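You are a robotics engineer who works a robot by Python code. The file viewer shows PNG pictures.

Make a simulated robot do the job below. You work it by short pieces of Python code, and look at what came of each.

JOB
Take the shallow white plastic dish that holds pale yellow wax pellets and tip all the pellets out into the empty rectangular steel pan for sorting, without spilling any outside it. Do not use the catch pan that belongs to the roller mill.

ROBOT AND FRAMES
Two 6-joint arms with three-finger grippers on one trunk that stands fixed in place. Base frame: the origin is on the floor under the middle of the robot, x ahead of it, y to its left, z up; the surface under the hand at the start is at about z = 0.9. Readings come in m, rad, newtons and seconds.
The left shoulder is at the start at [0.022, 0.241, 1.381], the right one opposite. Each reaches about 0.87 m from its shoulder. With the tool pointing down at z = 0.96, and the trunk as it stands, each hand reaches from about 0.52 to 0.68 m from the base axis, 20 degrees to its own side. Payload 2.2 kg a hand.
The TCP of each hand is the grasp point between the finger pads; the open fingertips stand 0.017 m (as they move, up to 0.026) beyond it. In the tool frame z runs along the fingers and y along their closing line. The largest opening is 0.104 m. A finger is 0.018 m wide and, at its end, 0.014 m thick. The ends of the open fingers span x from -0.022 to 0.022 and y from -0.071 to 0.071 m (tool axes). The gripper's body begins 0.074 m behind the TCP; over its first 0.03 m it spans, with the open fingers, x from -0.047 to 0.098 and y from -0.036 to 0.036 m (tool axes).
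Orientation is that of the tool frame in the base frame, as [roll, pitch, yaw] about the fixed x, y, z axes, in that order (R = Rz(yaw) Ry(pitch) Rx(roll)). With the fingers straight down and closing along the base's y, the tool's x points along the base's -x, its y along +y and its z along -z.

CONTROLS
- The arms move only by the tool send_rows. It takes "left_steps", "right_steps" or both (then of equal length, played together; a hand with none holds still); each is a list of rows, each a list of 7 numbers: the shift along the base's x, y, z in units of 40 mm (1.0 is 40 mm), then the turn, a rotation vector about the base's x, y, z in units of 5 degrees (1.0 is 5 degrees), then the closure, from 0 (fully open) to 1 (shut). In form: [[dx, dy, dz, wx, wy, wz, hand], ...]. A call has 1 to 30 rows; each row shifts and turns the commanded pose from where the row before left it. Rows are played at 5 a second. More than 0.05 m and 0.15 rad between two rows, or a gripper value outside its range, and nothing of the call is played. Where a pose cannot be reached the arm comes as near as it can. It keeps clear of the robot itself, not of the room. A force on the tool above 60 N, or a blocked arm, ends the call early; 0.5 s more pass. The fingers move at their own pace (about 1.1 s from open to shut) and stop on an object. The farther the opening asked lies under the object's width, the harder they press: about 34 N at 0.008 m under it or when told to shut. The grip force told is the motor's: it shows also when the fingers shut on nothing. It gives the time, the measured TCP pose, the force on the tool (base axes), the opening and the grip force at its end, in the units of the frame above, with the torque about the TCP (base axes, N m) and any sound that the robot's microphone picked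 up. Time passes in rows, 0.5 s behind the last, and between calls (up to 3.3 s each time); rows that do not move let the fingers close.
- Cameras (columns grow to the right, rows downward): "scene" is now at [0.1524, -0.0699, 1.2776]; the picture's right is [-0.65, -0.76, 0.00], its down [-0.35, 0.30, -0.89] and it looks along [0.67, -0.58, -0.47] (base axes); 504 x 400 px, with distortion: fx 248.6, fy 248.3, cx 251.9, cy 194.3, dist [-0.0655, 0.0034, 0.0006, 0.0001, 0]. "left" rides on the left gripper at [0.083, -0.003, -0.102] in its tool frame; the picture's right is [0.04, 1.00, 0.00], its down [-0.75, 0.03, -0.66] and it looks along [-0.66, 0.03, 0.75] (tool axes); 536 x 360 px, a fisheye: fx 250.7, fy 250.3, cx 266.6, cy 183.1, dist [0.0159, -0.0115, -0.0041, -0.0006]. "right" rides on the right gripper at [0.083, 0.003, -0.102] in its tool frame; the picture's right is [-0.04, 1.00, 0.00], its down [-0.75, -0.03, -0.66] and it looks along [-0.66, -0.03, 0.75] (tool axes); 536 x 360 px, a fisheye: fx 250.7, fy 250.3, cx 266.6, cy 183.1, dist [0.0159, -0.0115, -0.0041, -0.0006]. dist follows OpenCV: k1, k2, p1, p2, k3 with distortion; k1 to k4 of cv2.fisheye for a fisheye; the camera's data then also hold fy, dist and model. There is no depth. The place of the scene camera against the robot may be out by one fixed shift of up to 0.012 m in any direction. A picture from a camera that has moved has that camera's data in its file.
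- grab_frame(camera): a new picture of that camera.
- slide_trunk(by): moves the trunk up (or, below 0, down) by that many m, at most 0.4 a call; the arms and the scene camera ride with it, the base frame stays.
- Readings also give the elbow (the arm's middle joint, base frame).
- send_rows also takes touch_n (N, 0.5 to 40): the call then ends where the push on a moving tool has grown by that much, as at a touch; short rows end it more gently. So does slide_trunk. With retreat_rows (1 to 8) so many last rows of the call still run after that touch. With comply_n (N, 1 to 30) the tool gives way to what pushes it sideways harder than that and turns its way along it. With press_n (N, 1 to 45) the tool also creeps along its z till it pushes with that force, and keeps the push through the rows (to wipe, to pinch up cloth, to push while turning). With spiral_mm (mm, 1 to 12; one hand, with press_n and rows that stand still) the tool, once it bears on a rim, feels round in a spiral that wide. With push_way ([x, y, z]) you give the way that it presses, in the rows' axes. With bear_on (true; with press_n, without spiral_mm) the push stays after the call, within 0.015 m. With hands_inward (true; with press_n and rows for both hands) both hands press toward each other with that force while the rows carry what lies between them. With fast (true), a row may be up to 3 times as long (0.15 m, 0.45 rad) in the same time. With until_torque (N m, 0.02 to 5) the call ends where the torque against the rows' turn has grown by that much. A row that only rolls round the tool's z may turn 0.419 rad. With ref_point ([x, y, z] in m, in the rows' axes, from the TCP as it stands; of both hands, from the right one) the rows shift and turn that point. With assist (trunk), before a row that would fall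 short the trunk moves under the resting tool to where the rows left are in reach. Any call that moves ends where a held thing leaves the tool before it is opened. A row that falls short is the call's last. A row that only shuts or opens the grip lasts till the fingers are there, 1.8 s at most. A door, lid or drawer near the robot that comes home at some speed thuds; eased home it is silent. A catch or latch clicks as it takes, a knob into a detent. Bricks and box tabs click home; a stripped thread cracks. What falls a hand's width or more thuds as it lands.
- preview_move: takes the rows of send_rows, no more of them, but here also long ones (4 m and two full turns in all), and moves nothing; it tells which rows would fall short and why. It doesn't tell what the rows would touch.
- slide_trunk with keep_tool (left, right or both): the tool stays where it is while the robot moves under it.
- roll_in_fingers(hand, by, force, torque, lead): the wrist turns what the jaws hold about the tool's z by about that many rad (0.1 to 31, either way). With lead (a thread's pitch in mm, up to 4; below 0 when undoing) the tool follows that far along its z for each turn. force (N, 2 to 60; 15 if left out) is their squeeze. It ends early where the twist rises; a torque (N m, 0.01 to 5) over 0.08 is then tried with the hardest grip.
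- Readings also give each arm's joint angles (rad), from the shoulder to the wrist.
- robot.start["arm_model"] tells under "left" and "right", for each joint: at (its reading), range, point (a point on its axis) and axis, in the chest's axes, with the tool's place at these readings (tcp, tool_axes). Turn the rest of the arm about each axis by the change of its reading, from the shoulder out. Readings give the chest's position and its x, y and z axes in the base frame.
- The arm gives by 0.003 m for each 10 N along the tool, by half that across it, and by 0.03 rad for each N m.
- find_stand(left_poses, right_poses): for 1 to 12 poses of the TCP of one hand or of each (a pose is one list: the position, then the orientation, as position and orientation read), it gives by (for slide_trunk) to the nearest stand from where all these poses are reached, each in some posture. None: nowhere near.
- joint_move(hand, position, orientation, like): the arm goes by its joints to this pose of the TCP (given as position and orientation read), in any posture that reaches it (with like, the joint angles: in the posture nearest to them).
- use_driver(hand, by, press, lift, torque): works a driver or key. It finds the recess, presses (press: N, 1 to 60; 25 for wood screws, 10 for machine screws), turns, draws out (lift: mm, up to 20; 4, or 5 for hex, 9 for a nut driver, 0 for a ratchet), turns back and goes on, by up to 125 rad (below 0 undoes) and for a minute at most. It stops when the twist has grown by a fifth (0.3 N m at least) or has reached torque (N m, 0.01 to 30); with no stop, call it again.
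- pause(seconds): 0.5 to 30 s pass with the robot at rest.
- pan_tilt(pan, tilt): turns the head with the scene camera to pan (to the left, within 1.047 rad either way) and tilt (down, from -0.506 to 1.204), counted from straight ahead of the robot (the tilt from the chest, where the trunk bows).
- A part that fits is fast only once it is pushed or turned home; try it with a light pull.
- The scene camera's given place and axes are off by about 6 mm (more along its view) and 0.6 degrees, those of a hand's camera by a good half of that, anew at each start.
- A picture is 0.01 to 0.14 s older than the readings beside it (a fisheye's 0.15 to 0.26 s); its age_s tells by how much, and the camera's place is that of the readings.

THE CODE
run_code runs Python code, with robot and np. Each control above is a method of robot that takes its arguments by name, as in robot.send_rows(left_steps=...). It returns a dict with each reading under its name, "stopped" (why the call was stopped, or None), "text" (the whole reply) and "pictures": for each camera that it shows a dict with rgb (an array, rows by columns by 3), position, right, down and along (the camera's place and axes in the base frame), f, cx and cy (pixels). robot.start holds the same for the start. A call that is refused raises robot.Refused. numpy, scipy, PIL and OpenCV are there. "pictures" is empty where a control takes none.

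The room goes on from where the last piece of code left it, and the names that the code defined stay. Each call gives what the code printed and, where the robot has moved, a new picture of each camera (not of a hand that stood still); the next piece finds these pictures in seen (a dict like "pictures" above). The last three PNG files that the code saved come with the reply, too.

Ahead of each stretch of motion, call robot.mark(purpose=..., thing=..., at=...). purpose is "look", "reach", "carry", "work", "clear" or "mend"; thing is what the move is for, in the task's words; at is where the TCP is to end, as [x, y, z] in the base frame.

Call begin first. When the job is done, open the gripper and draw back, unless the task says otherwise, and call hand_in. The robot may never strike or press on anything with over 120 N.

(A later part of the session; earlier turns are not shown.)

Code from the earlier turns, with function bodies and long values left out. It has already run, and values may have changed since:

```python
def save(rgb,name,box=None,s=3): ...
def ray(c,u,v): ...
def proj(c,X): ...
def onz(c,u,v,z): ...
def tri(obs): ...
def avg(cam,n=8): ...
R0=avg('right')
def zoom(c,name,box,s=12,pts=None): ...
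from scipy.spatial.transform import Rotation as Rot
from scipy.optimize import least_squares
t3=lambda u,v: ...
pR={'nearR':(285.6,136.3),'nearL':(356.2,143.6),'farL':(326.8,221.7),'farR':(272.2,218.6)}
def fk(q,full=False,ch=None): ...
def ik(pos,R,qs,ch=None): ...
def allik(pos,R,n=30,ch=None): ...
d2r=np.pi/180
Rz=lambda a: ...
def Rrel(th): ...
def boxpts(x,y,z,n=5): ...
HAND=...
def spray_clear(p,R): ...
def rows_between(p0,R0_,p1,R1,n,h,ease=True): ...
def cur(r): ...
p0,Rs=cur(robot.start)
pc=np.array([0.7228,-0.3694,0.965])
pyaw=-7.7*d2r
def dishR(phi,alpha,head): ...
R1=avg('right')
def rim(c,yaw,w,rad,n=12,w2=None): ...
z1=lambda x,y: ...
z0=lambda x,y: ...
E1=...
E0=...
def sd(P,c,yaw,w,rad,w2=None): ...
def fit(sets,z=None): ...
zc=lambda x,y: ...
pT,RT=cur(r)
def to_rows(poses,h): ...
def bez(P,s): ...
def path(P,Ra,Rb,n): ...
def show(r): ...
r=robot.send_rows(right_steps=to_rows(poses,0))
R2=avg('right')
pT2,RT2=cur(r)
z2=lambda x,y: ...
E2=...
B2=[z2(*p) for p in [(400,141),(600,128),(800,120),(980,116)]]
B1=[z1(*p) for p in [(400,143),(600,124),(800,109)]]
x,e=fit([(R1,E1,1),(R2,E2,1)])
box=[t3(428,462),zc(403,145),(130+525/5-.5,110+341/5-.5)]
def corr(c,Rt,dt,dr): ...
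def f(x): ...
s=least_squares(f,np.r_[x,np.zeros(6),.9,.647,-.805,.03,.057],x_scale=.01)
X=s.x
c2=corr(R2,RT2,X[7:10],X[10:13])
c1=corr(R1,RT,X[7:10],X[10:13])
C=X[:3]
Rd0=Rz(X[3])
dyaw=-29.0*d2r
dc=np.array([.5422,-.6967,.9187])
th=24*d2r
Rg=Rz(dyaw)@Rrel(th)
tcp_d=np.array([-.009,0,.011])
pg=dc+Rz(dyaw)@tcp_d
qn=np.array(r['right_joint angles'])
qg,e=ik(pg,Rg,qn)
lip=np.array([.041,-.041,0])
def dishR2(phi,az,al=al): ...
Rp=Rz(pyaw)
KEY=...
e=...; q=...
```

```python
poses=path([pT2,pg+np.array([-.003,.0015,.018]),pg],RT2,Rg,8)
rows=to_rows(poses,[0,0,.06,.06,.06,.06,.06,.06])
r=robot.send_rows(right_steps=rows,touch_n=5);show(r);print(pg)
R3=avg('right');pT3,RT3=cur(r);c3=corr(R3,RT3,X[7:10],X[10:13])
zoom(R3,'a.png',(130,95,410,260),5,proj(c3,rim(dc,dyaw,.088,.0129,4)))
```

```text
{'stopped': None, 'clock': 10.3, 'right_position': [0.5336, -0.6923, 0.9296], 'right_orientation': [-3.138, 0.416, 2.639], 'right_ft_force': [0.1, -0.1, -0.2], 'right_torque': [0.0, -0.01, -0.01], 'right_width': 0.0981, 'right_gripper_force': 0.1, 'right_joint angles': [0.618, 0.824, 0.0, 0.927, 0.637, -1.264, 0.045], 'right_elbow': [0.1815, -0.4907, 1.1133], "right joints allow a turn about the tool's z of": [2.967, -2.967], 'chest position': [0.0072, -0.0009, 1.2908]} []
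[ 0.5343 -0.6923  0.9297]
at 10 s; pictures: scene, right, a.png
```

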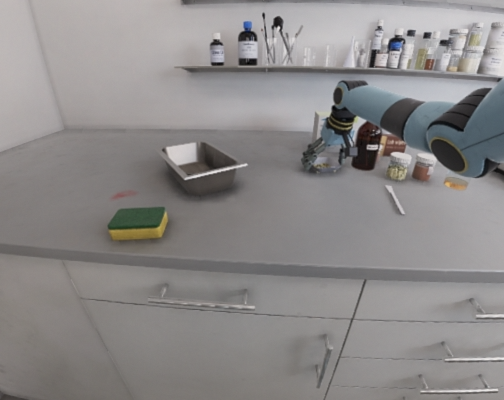

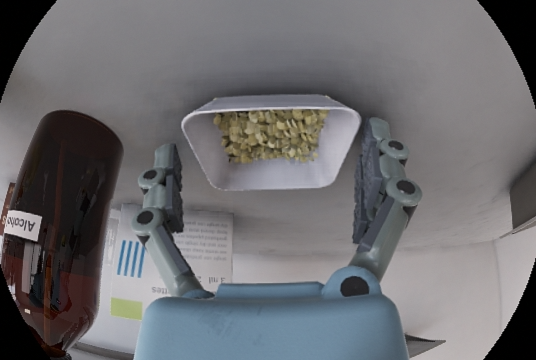

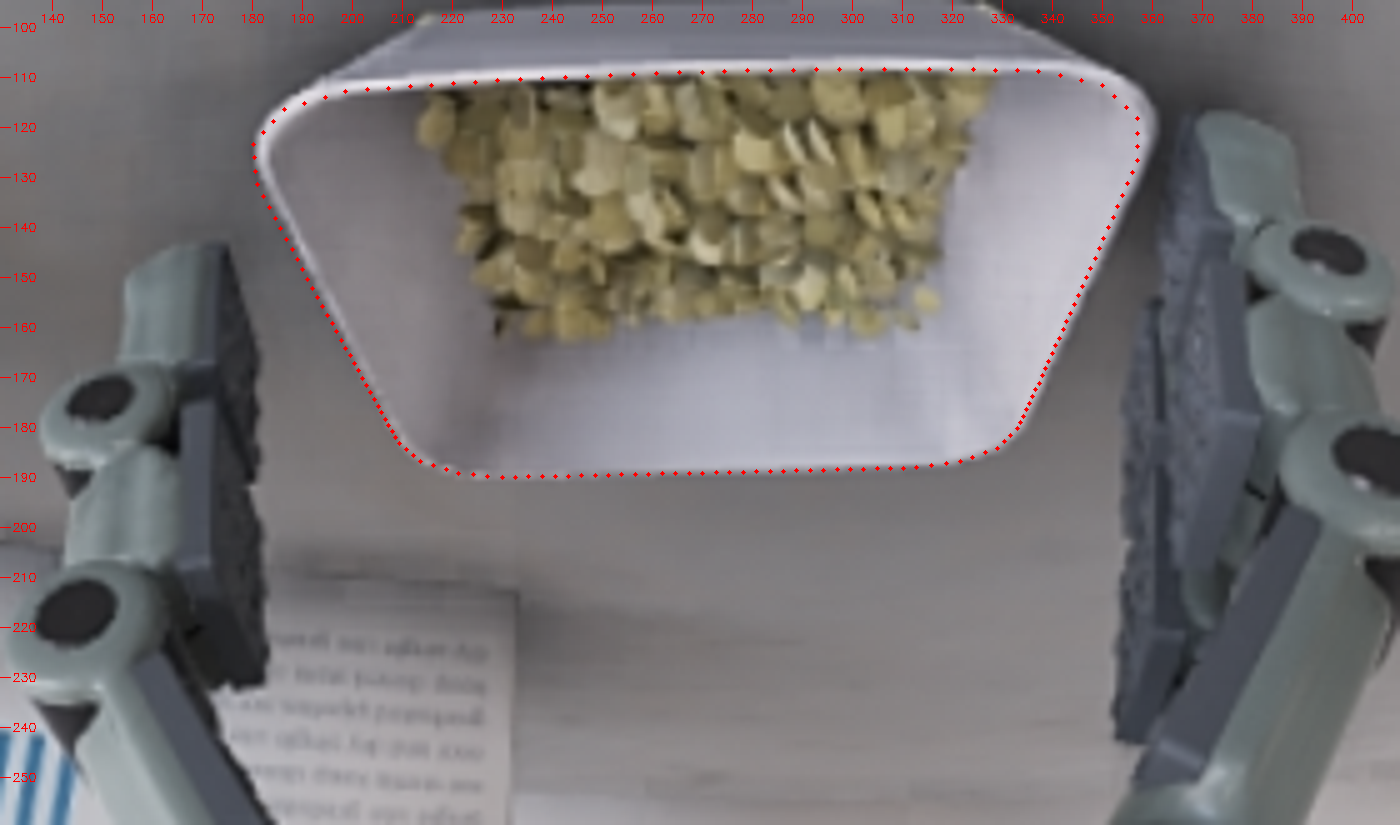

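```python
def on_toolx(c,p,R,u,v,x):
    o,d=ray(c,u,v);o=R.T@(o-p);d=R.T@d;return o+d*(x-o[0])/d[0]
for (u,v,x) in [(175.3,143.3,.009),(174,167,.009),(172.3,173.5,.009),(171.5,207,.009),(183,231,-.009),(365.5,117,.022),(372,140,.022),(375,177,.022),(359,154,-.004),(352.5,242,-.022)]:
    t=on_toolx(c3,pT3,RT3,u,v,x);print((u,v),t,(pT3+RT3@t)[2])
zoom(R3,'a.png',(330,95,430,260),6);zoom(R3,'b.png',(120,120,220,260),6)
S3=avg('scene');zoom(S3,'c.png',(285,120,375,190),10)
```

```text
(175.3, 143.3) [ 0.009  -0.055   0.0153] 0.9121547581567908
(174, 167) [ 0.009  -0.0485 -0.0081] 0.9335231132548492
(172.3, 173.5) [ 0.009  -0.0478 -0.0134] 0.9383870890315893
(171.5, 207) [ 0.009  -0.0414 -0.0363] 0.9593087279987766
(183, 231) [-0.009  -0.0416 -0.0351] 0.9655034966280771
(365.5, 117) [0.022  0.0545 0.0161] 0.9057871423911666
(372, 140) [ 0.022   0.0495 -0.0085] 0.9282863020980967
(375, 177) [ 0.022   0.0414 -0.0356] 0.953115743945053
(359, 154) [-0.004   0.0554  0.0171] 0.9154326796320117
(352.5, 242) [-0.022   0.0416 -0.0346] 0.9700394298064922
at 10 s; pictures: a.png, b.png, c.png
```

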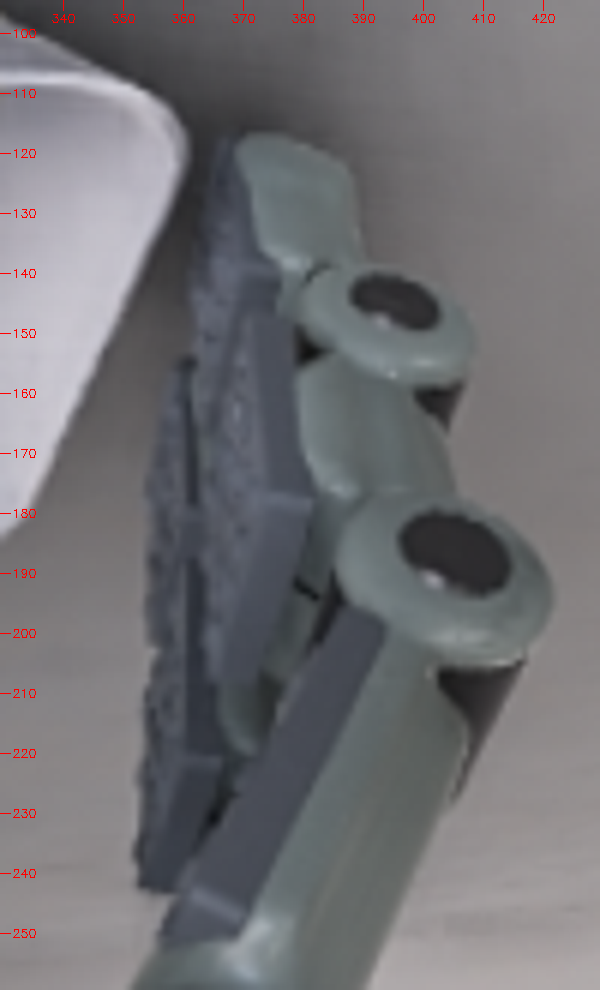

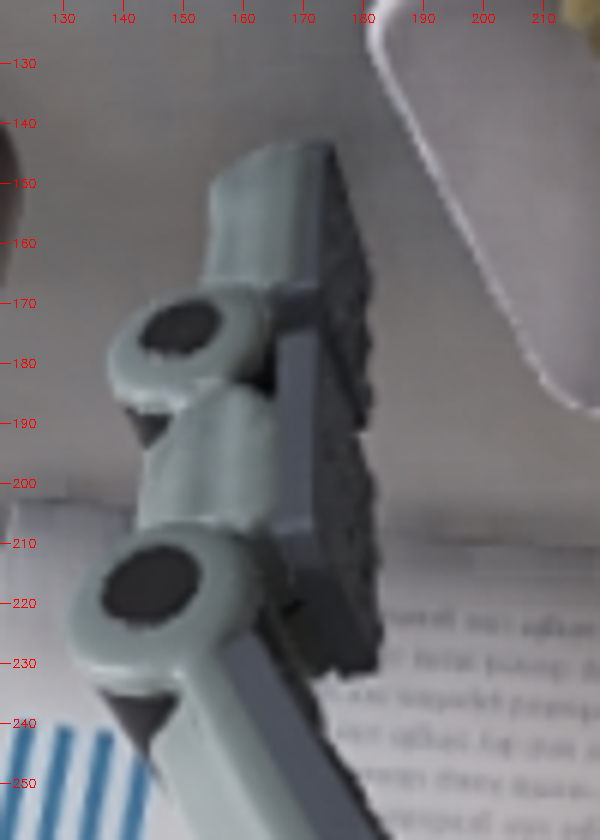

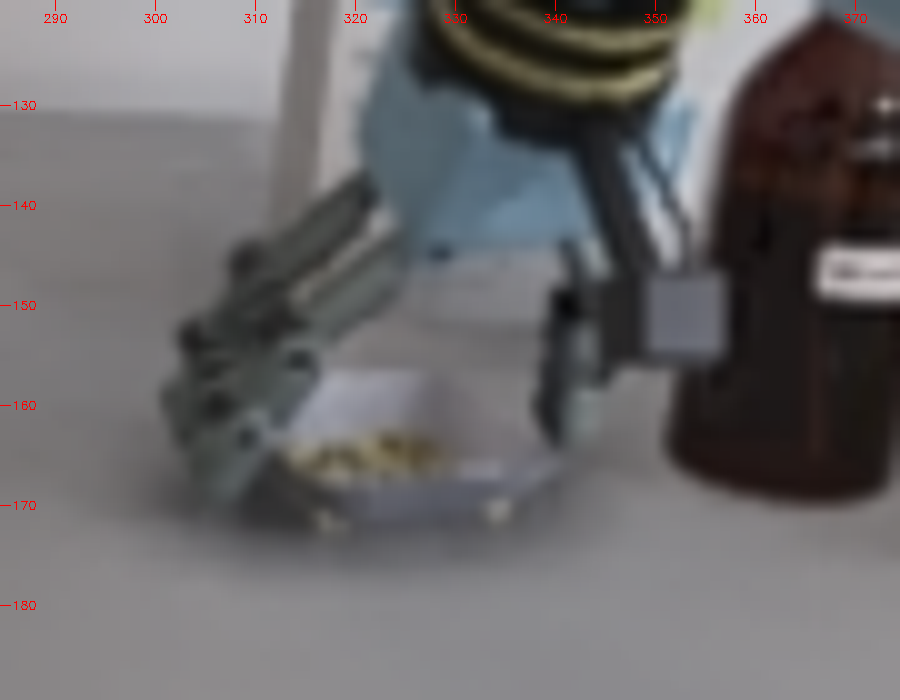

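```python
H=0.225
r=robot.send_rows(right_steps=[[0,0,-.02,0,0,0,.11],[0,0,-.0175,0,0,0,.155],[0,0,0,0,0,0,.19],[0,0,0,0,0,0,H]]);show(r)
R4=avg('right');pT4,RT4=cur(r);c4=corr(R4,RT4,X[7:10],X[10:13])
zoom(R4,'a.png',(130,85,410,260),5,proj(c4,rim(dc,dyaw,.088,.0129,4)))
```

```text
{'stopped': None, 'clock': 11.7, 'right_position': [0.5347, -0.6911, 0.929], 'right_orientation': [-3.139, 0.413, 2.641], 'right_ft_force': [1.6, -0.5, 1.0], 'right_mean force': [-0.02, -0.2, 0.77], 'right_torque': [0.01, -0.02, -0.02], 'right_width': 0.0842, 'right_gripper_force': 7.7, 'right_joint angles': [0.621, 0.82, 0.0, 0.922, 0.632, -1.264, 0.044], 'right_elbow': [0.1836, -0.493, 1.1126], "right joints allow a turn about the tool's z of": [2.967, -2.967], 'chest position': [0.0072, -0.0009, 1.2908]} []
at 12 s; pictures: scene, right, a.png
```

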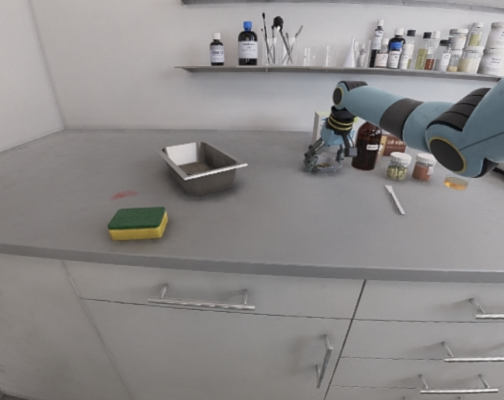

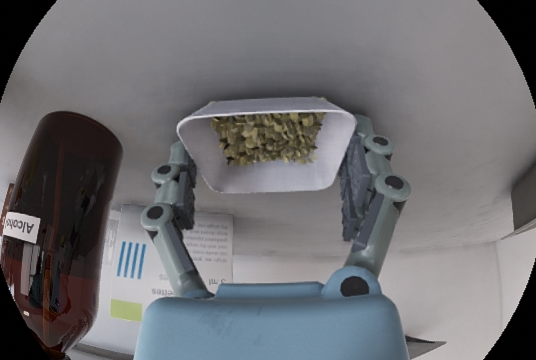

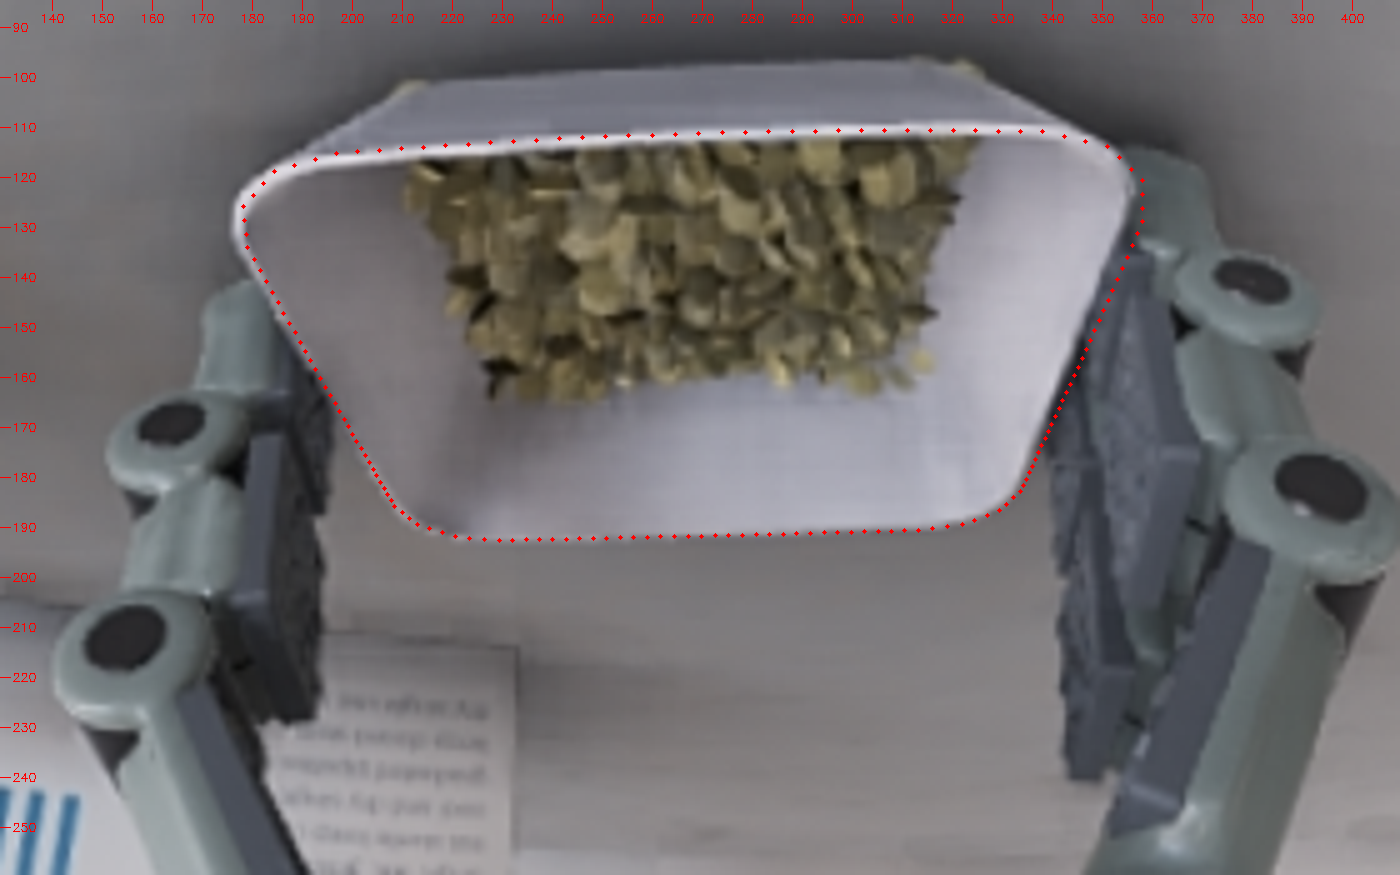

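```python
robot.mark(purpose='carry',thing='white plastic dish of wax pellets',at=[0.685,-0.305,1.02])
r=robot.send_rows(right_steps=[[0,0,d,0,0,0,H] for d in (.05,.12,.13,.075)]);show(r)
R5=avg('right');pT5,RT5=cur(r)
zoom(R5,'a.png',(130,85,410,260),5,proj(c4,rim(dc,dyaw,.088,.0129,4)))
S5=avg('scene');zoom(S5,'c.png',(285,120,375,190),10)
```

```text
{'stopped': None, 'clock': 12.8, 'right_position': [0.5345, -0.6921, 0.9439], 'right_orientation': [-3.139, 0.413, 2.641], 'right_ft_force': [-0.6, -0.5, -0.1], 'right_torque': [0.01, -0.04, 0.01], 'right_width': 0.0842, 'right_gripper_force': 8.1, 'right_joint angles': [0.627, 0.834, 0.0, 0.953, 0.639, -1.299, 0.056], 'right_elbow': [0.1834, -0.4972, 1.1178], "right joints allow a turn about the tool's z of": [2.967, -2.967], 'chest position': [0.0073, -0.0009, 1.2908]} []
at 13 s; pictures: scene, right, a.png, c.png
```

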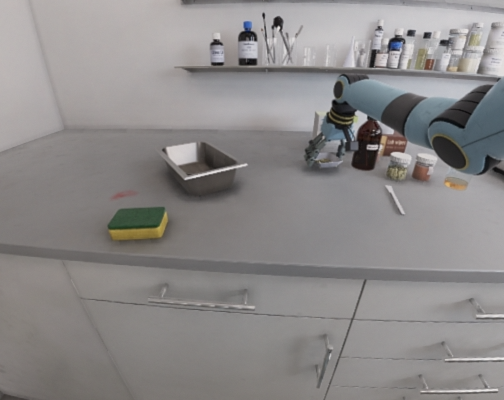

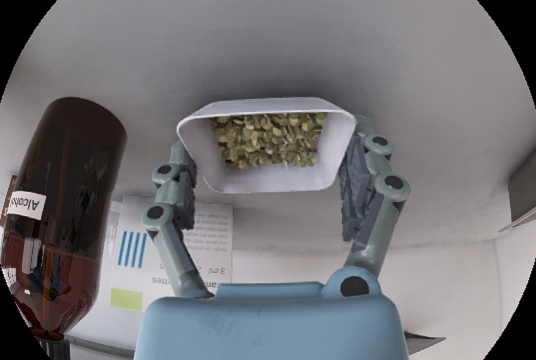

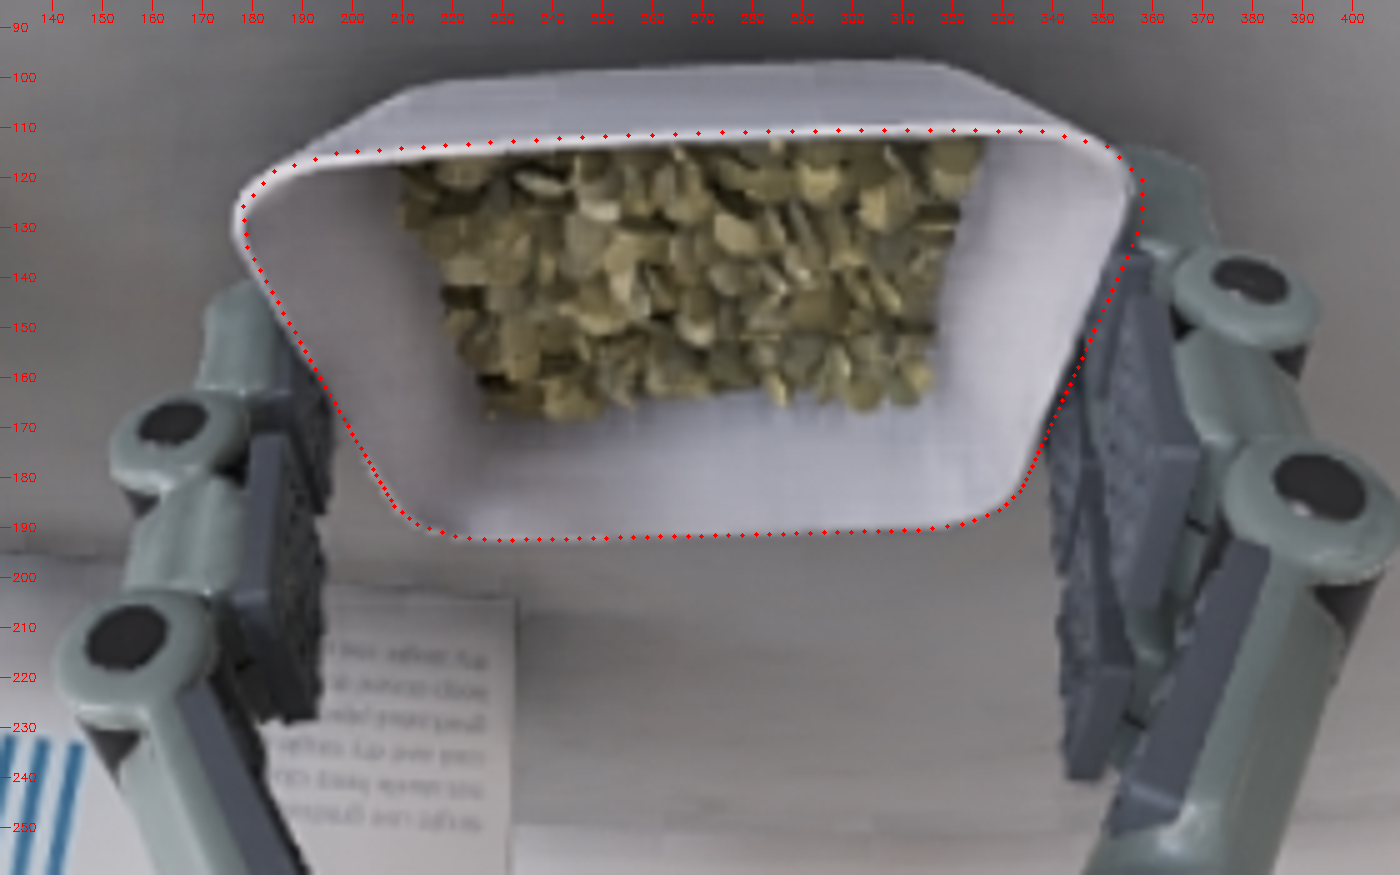

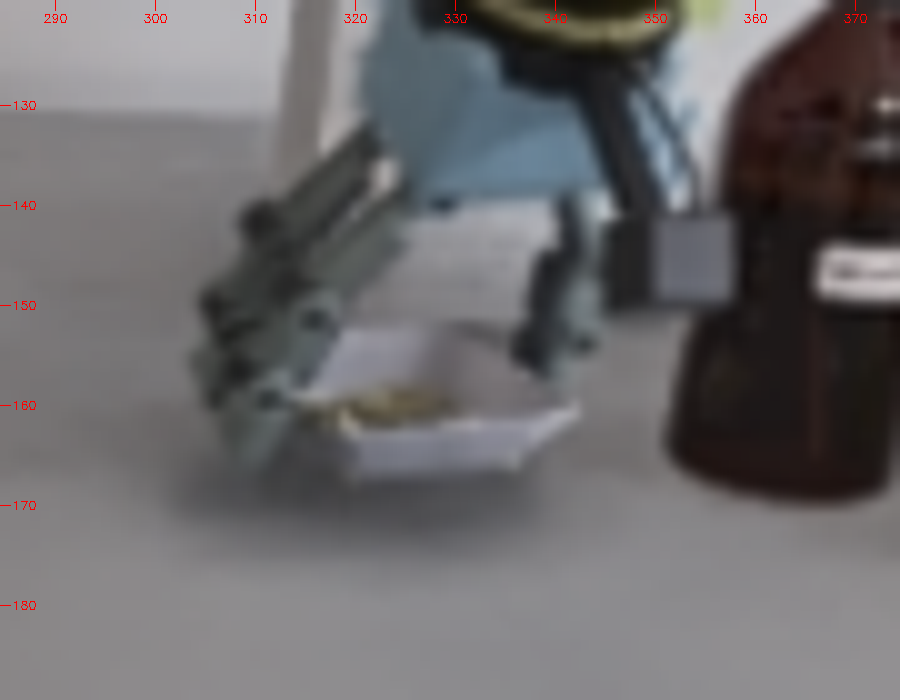

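```python
# dish pose in the hand, as gripped
dc4=dc+Rz(dyaw)@np.array([0,-.0008,0])
Rtd=Rz(dyaw).T@RT4; tcp_d=Rz(dyaw).T@(pT4-dc4); print(tcp_d)
pA=np.array([.692,-.345,1.027]);RA=dishR2(0,-95*d2r)@Rtd
poses=path([pT5,pT5+[0,.01,.1],[.6,-.56,1.035],pA],RT5,RA,19)
q=np.array(r['right_joint angles'])
for p,R in poses[::2]:
    q,e=ik(p,R,q);print(p,q,round(e,4),round(spray_clear(p,R),3))
rows=to_rows(poses,H)
pv=robot.preview_move(right_steps=rows)['text'];print(pv)
if 'every row is in reach' in pv:
    robot.mark(purpose='carry',thing='white plastic dish of wax pellets',at=pA.tolist())
    r=robot.send_rows(right_steps=rows);show(r)
    R6=avg('right');S6=avg('scene');pT6,RT6=cur(r);c6=corr(R6,RT6,X[7:10],X[10:13])
    zoom(R6,'a.png',(0,0,536,360),3,proj(c6,rim(pc,pyaw,.265,.001,2,.162)))
    zoom(S6,'b.png',(130,70,300,210),7)
```

```text
[-0.0093  0.0021  0.0103]
[ 0.5345 -0.6921  0.9439] [ 0.6289  0.8329  0.      0.9478  0.6384 -1.2978  0.0516] 0.0 0.014
[ 0.5346 -0.691   0.9518] [ 0.6302  0.8383  0.      0.9699  0.6343 -1.3188  0.0751] 0.0 0.016
[ 0.5366 -0.6852  0.972 ] [ 0.6391  0.8445  0.      1.0271  0.6147 -1.377   0.1413] 0.0 0.022
[ 0.5441 -0.6683  0.9964] [ 0.6644  0.8268  0.      1.1025  0.5614 -1.4625  0.2401] 0.0 0.04
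[ 0.5604 -0.6339  1.0165] [ 0.7095  0.7581  0.      1.1777  0.4562 -1.5643  0.356 ] 0.0 0.077
[ 0.5859 -0.5804  1.028 ] [ 0.771   0.6258  0.      1.227   0.2931 -1.6622  0.4686] 0.0 0.136
[ 0.6176 -0.5125  1.0315] [ 0.8418  0.4477  0.      1.2194  0.0924 -1.724   0.5683] 0.0 0.212
[ 0.6497 -0.4417  1.0305] [ 0.9175  0.2693  0.      1.1401 -0.0963 -1.7306  0.6663] 0.0 0.291
[ 0.6757 -0.3829  1.0284] [ 0.9923  0.1357  0.      1.0138 -0.2267 -1.6987  0.7647] 0.0 0.357
[ 0.6901 -0.3494  1.0272] [ 1.0455  0.0675  0.      0.9103 -0.2873 -1.6656  0.8327] 0.0 0.394
every row is in reach
{'stopped': None, 'clock': 17.0, 'right_position': [0.6916, -0.3441, 1.0265], 'right_orientation': [-3.138, 0.418, 2.191], 'right_ft_force': [-0.3, -0.1, 0.3], 'right_torque': [0.02, 0.01, 0.02], 'right_width': 0.0842, 'right_gripper_force': 7.5, 'right_joint angles': [1.045, 0.059, 0.0, 0.909, -0.298, -1.662, 0.838], 'right_elbow': [0.334, -0.262, 1.1382], "right joints allow a turn about the tool's z of": [2.094, -3.84], 'chest position': [0.0073, -0.0006, 1.2908]} []
at 17 s; pictures: scene, right, a.png, b.png
```

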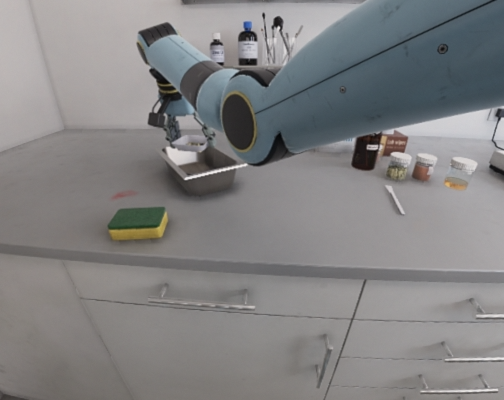

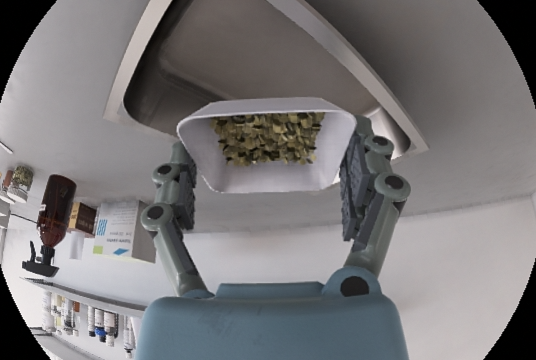

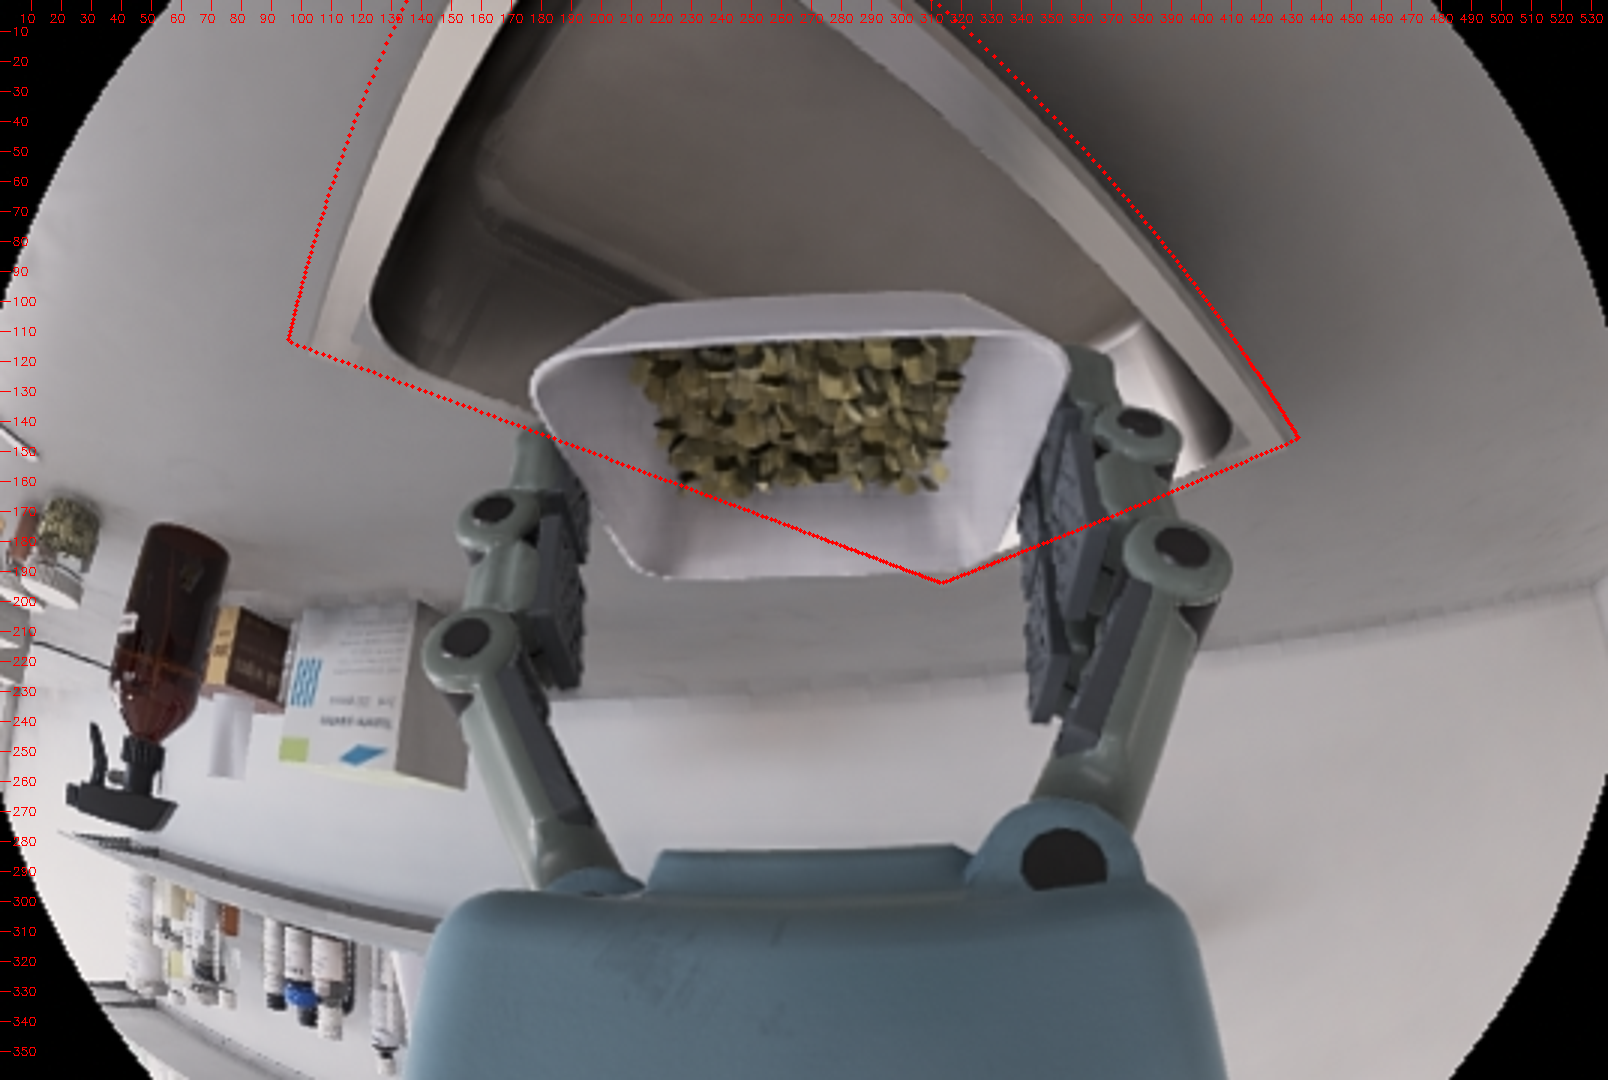

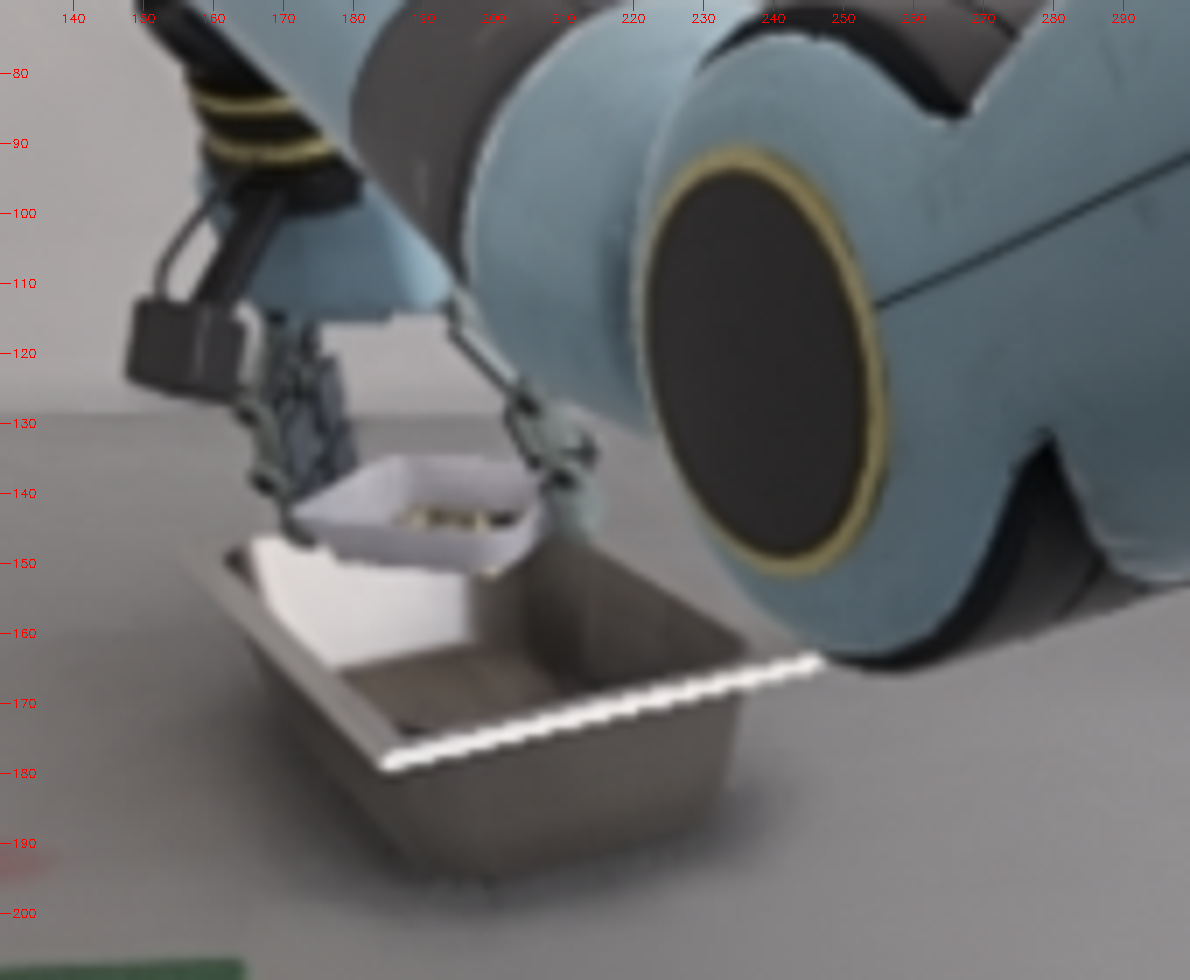

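```python
c0=corr(R0,Rs,X[7:10],X[10:13])
a,ea=tri([(c0,*pR['nearR']),(c6,*t3(309,352))]);b,eb=tri([(c0,*pR['farL']),(c6,*t3(1289,446))]);print(a,ea,b,eb,(a+b)/2)
pc=(a+b)/2
print([ (onz(c6,*t3(*p),pc[2])-pc)@Rp for p in [(309,352),(1289,446),(500,0),(400,215),(800,5),(1000,172),(1200,380),(500,400),(1200,468)]])
from scipy.interpolate import PchipInterpolator
HAND2=np.vstack([boxpts((-.022,.022),(.042,.061),(-.05,.02)),boxpts((-.011,.011),(-.061,-.042),(-.05,.02)),
 boxpts((-.022,.022),(-.055,.055),(-.074,-.05)),boxpts((-.047,.098),(-.036,.036),(-.104,-.074)),boxpts((-.05,.11),(-.04,.04),(-.135,-.104)),boxpts((-.04,.04),(-.04,.04),(-.25,-.135))])
DISH=np.vstack([rim(np.zeros(3),0,.088,.013,4),rim(np.array([0,0,-.019]),0,.066,.01,4)])
PAN=np.vstack([rim(pc,pyaw,.265,.001,2,.162),rim(pc,pyaw,.252,.001,2,.149),rim(pc,pyaw,.24,.02,5,.137),rim(pc-[0,0,.02],pyaw,.235,.02,5,.132)])
from scipy.spatial import cKDTree
T=cKDTree(PAN)
KEY=np.array([(0,-95,-.034,-.0350,.052),(10,-104,-.032,-.024,.037),(20,-116,-.030,-.013,.022),(30,-129,-.027,-.004,.009),(40,-141,-.022,0,0),(50,-150,-.015,0,-.004),(60,-156,-.008,0,-.005),(80,-162,.003,0,-.001),(100,-165,.01,0,.008),(110,-166,.01,0,.017)])
Rd6=RT6@Rtd.T;KEY[0,2:]=(pT6+Rd6@(lip-tcp_d)-pc)@Rp;print(KEY[0])
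KI=PchipInterpolator(KEY[:,0],KEY[:,1:])
def pour(phi):
    k=KI(phi);Rd=dishR2(phi*d2r,k[0]*d2r);return pc+Rp@k[1:]+Rd@(tcp_d-lip),Rd@Rtd
def clear(p,R):
    Rd=R@Rtd.T;return round(T.query(p+HAND2@R.T)[0].min(),3),round(T.query(p+(DISH-tcp_d)@Rd.T)[0].min(),3)
q=np.array(r['right_joint angles'])
for phi in range(0,111,10):
    p,R=pour(phi);q,e=ik(p,R,q);print(phi,p,q,round(e,4),clear(p,R))
```

```text
[ 0.5871 -0.4338  0.965 ] [0.0004147608893753068, 0.0004147608893751948] [ 0.8694 -0.3118  0.9647] [0.0009893245310921266, 0.00098932453109221] [ 0.7283 -0.3728  0.9649]
[array([-0.1314, -0.08  ,  0.    ]), array([0.1295, 0.079 , 0.    ]), array([-0.1232,  0.0404,  0.    ]), array([-0.1211, -0.0171,  0.    ]), array([-0.0816,  0.0679,  0.    ]), array([-0.0292,  0.0675,  0.    ]), array([0.0686, 0.068 , 0.    ]), array([-0.0746, -0.0696,  0.    ]), array([0.1185, 0.0473, 0.    ])]
[  0.     -95.      -0.0375  -0.0427   0.0516]
0 [ 0.6918 -0.3442  1.0268] [ 1.0523  0.0576  0.      0.896  -0.2955 -1.661   0.8432] 0.0 (np.float64(0.035), np.float64(0.034))
10 [ 0.7093 -0.3309  1.0235] [ 1.1641  0.0761  0.      0.6858 -0.157  -1.5929  1.0477] 0.0 (np.float64(0.038), np.float64(0.033))
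20 [ 0.7231 -0.3292  1.0192] [ 1.2304  0.1081  0.      0.5421 -0.0294 -1.4974  1.2698] 0.0 (np.float64(0.039), np.float64(0.027))
30 [ 0.7343 -0.333   1.0159] [ 1.2003  0.1417  0.      0.5771  0.0808 -1.4307  1.4972] 0.0 (np.float64(0.025), np.float64(0.02))
40 [ 0.7412 -0.3426  1.0153] [ 1.0951  0.1778  0.      0.7492  0.1692 -1.3809  1.7187] 0.0 (np.float64(0.017), np.float64(0.02))
50 [ 0.7438 -0.354   1.0182] [ 0.9757  0.2144  0.      0.9349  0.2384 -1.3027  1.9008] 0.0 (np.float64(0.017), np.float64(0.027))
60 [ 0.7427 -0.3625  1.0223] [ 0.8572  0.2471  0.      1.0979  0.2925 -1.1887  2.0409] 0.0 (np.float64(0.02), np.float64(0.035))
70 [ 0.7387 -0.3686  1.0269] [ 0.7444  0.2784  0.      1.2267  0.3437 -1.0403  2.1404] 0.0 (np.float64(0.025), np.float64(0.043))
80 [ 0.7327 -0.3734  1.0308] [ 0.64    0.3037  0.      1.3175  0.3821 -0.8584  2.2188] 0.0 (np.float64(0.031), np.float64(0.044))
90 [ 0.7261 -0.3773  1.0337] [ 0.5499  0.3195  0.      1.3649  0.4144 -0.6467  2.2722] 0.0 (np.float64(0.036), np.float64(0.045))
100 [ 0.7175 -0.3804  1.0363] [ 0.4746  0.3244  0.      1.3788  0.4526 -0.4167  2.2956] 0.0 (np.float64(0.023), np.float64(0.048))
110 [ 0.707  -0.3826  1.0405] [ 0.4188  0.319   0.      1.3649  0.5752 -0.1811  2.2175] 0.0 (np.float64(0.009), np.float64(0.052))
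at 17 s; pictures: none, as the robot has not moved
```

```python
ph=np.cumsum([0,1.5,3,4,4,4,4,3.5,3,3,2.5,2.5]+[2]*14+[1.5,.5]);print(ph)
poses=[(pT6,RT6)]+[pour(a) for a in ph[1:]]
rows=to_rows(poses,H);pv=robot.preview_move(right_steps=rows)['text'];print(pv)
if 'every row is in reach' in pv:
    robot.mark(purpose='work',thing='wax pellets, tipped into the rectangular steel pan',at=pour(100)[0].tolist())
    r=robot.send_rows(right_steps=rows);show(r);print(poses[-1][0])
    R7=avg('right',1);S7=avg('scene',1);pT7,RT7=cur(r)
    zoom(R7,'a.png',(0,0,536,360),3,proj(c4,rim(dc,dyaw,.088,.0129,4)))
    zoom(S7,'b.png',(130,70,300,210),7)
```

```text
[ 0.   1.5  4.5  8.5 12.5 16.5 20.5 24.  27.  30.  32.5 35.  37.  39.  41.  43.  45.  47.  49.  51.  53.  55.  57.  59.  61.  63.  64.5 65. ]
every row is in reach
{'stopped': None, 'clock': 22.7, 'right_position': [0.7415, -0.368, 1.0255], 'right_orientation': [2.422, -0.484, 1.11], 'right_ft_force': [-0.1, -0.3, -0.6], 'right_torque': [0.02, -0.02, 0.0], 'right_width': 0.0842, 'right_gripper_force': 7.6, 'right_joint angles': [0.801, 0.265, 0.0, 1.164, 0.319, -1.117, 2.103], 'right_elbow': [0.28, -0.3327, 1.0784], "right joints allow a turn about the tool's z of": [0.873, -5.061], 'chest position': [0.0073, -0.0007, 1.2908]} []
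[ 0.7409 -0.3657  1.0246]
at 23 s; pictures: scene, right, a.png, b.png
```

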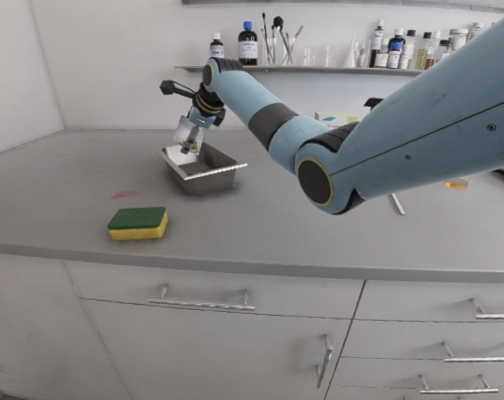

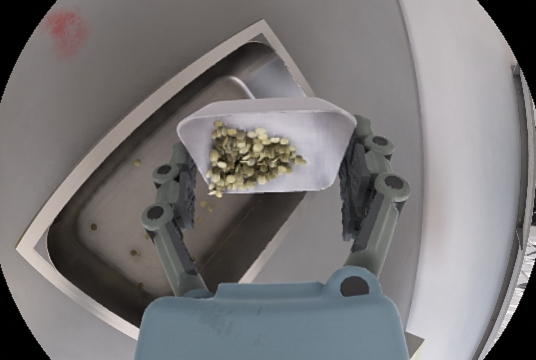

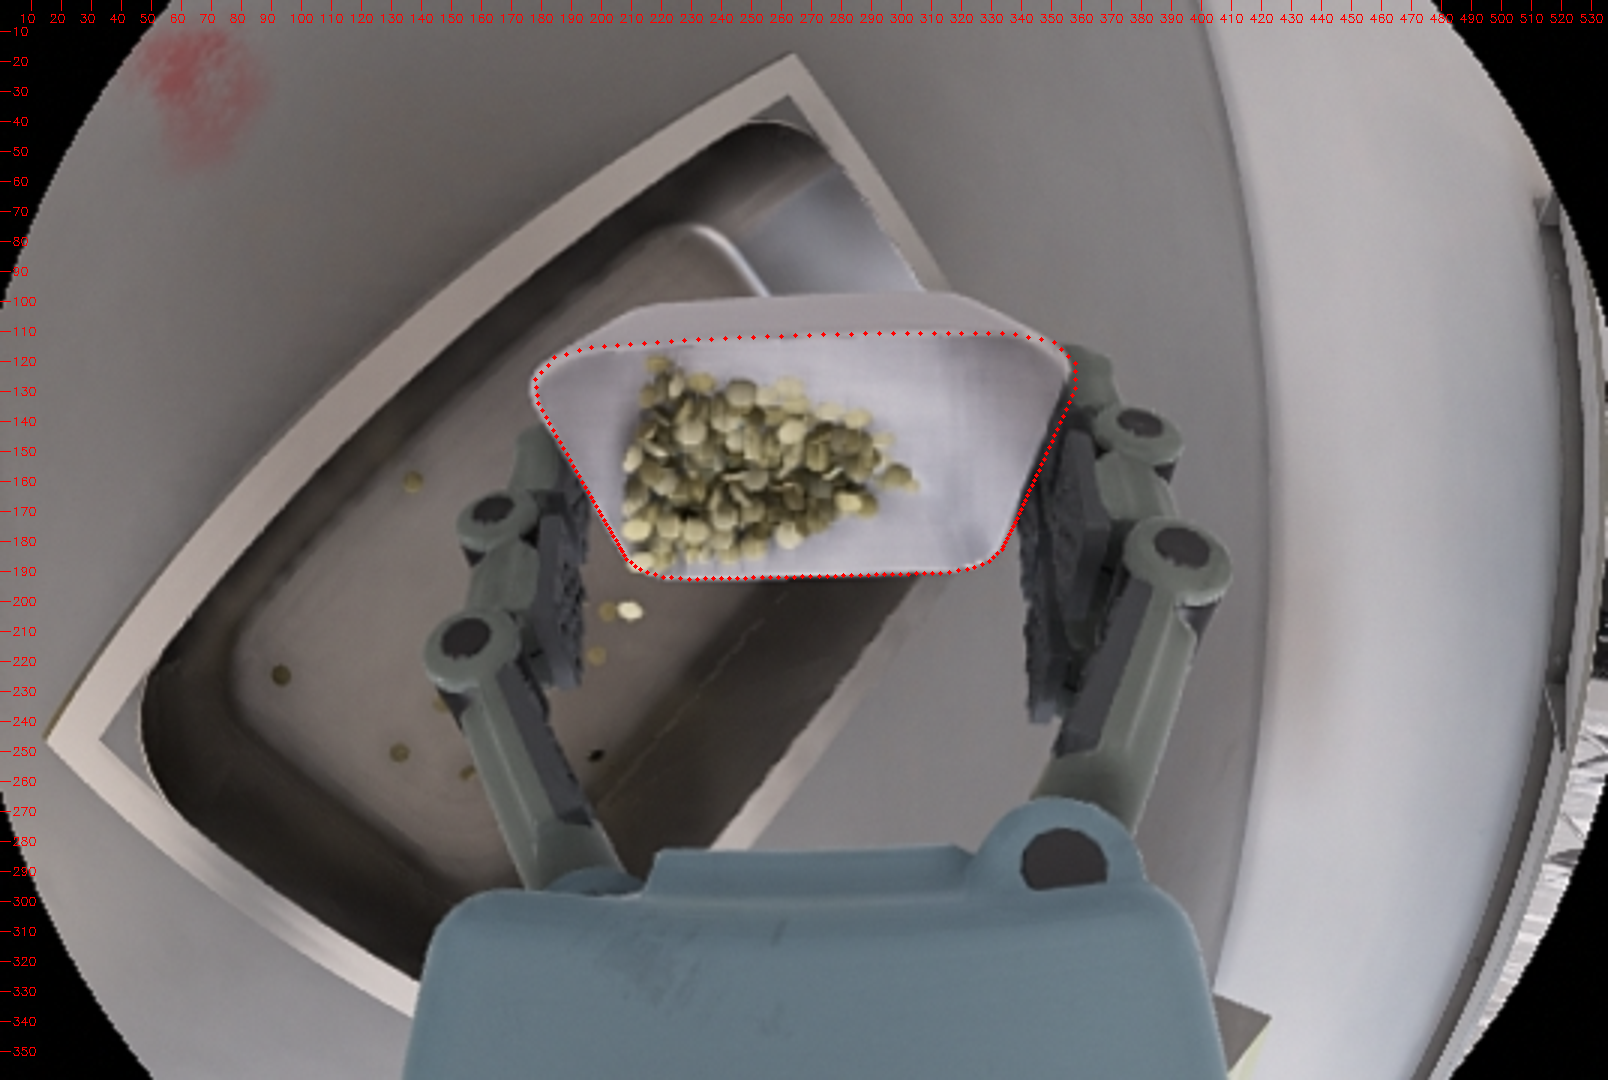

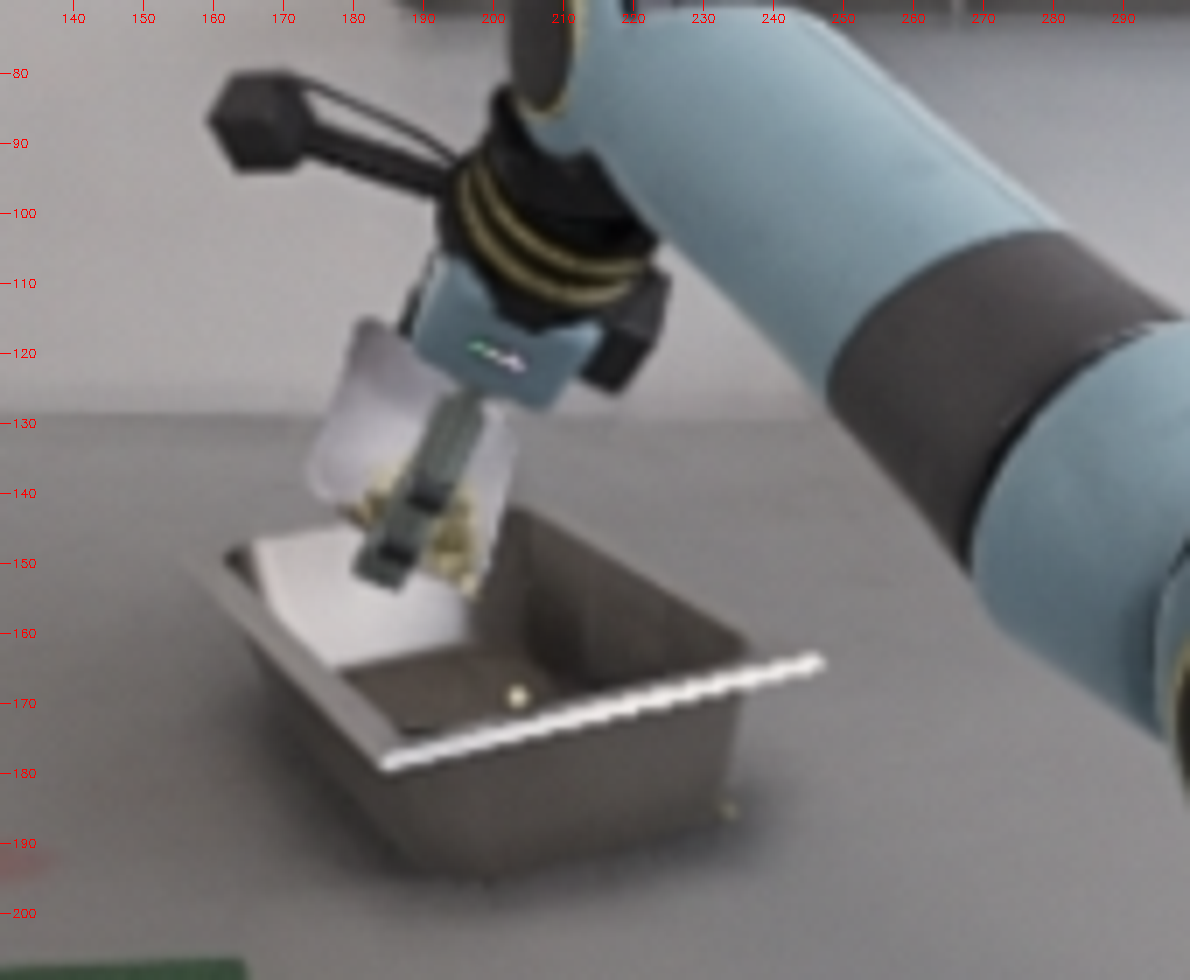

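```python
# calibrate scene camera on the pan's corners
zs=lambda x,y:(130+x/7-.5,70+y/7-.5)
obs=np.array([zs(826,658),zs(382,760),zs(181,548)]);W=pc+np.array([[-.1314,-.08,0],[-.1314,.08,0],[.1305,.08,0]])@Rp.T
off=(obs-proj(S7,W));print(off)
u,v=np.array(zs(729,809))-off[:2].mean(0);print((onz(S7,u,v,.903)-pc)@Rp)
c7=corr(R7,RT7,X[7:10],X[10:13])
print('floor edge',[(onz(c7,*t3(*p),.901)-pc)@Rp for p in [(380,810),(330,530),(640,720),(281,675),(596,755)]])
KEY2=np.array([np.r_[65,KI(65)],(72,-160,0,.001,-.010),(80,-163,.008,.002,-.012),(90,-166,.014,.002,-.008),(100,-167,.016,.002,.004),(110,-168,.016,.002,.022),(115,-168,.016,.002,.033)])
KI1=KI;KI=PchipInterpolator(KEY2[:,0],KEY2[:,1:])
q=np.array(r['right_joint angles'])
for phi in range(65,116,5):
    p,R=pour(phi);q,e=ik(p,R,q);print(phi,p,q,round(e,4),clear(p,R))
```

```text
[[-2.102  -3.0589]
 [-2.1977 -3.5259]
 [-0.5256 -2.548 ]]
[-0.1076 -0.0529 -0.0619]
floor edge [array([-0.1064, -0.0083, -0.0639]), array([-0.0514,  0.0593, -0.0639]), array([-0.0278, -0.0574, -0.0639]), array([-0.0933,  0.042 , -0.0639]), array([-0.0467, -0.0533, -0.0639])]
65 [ 0.7409 -0.3657  1.0246] [ 0.7997  0.2634  0.      1.167   0.3201 -1.1189  2.0931] 0.0 (np.float64(0.023), np.float64(0.039))
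70 [ 0.7392 -0.3679  1.0216] [ 0.7409  0.2762  0.      1.2162  0.3468 -1.027   2.1333] 0.0 (np.float64(0.021), np.float64(0.039))
75 [ 0.7384 -0.37    1.0204] [ 0.6904  0.2833  0.      1.2521  0.3567 -0.9281  2.1787] 0.0 (np.float64(0.021), np.float64(0.039))
80 [ 0.738  -0.3721  1.0198] [ 0.6456  0.2854  0.      1.2775  0.3517 -0.823   2.2282] 0.0 (np.float64(0.021), np.float64(0.038))
85 [ 0.7359 -0.3742  1.021 ] [ 0.6018  0.2867  0.      1.3029  0.3392 -0.7185  2.2794] 0.0 (np.float64(0.024), np.float64(0.037))
90 [ 0.7326 -0.3758  1.0231] [ 0.5604  0.2882  0.      1.3239  0.3291 -0.6127  2.3237] 0.0 (np.float64(0.027), np.float64(0.038))
95 [ 0.7283 -0.3772  1.0269] [ 0.5228  0.2928  0.      1.3401  0.3375 -0.5068  2.3489] 0.0 (np.float64(0.024), np.float64(0.041))
100 [ 0.7235 -0.3785  1.0323] [ 0.4895  0.2964  0.      1.3527  0.346  -0.4015  2.3711] 0.0 (np.float64(0.02), np.float64(0.046))
105 [ 0.7181 -0.3794  1.0384] [ 0.4603  0.2959  0.      1.3612  0.3343 -0.2957  2.4074] 0.0 (np.float64(0.016), np.float64(0.051))
110 [ 0.7129 -0.3803  1.0455] [ 0.438   0.295   0.      1.3612  0.3322 -0.1889  2.4323] 0.0 (np.float64(0.014), np.float64(0.058))
115 [ 0.708  -0.3814  1.0535] [ 0.4227  0.295   0.      1.3525  0.4153 -0.0814  2.3728] 0.0 (np.float64(0.012), np.float64(0.065))
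at 23 s; pictures: none, as the robot has not moved
```

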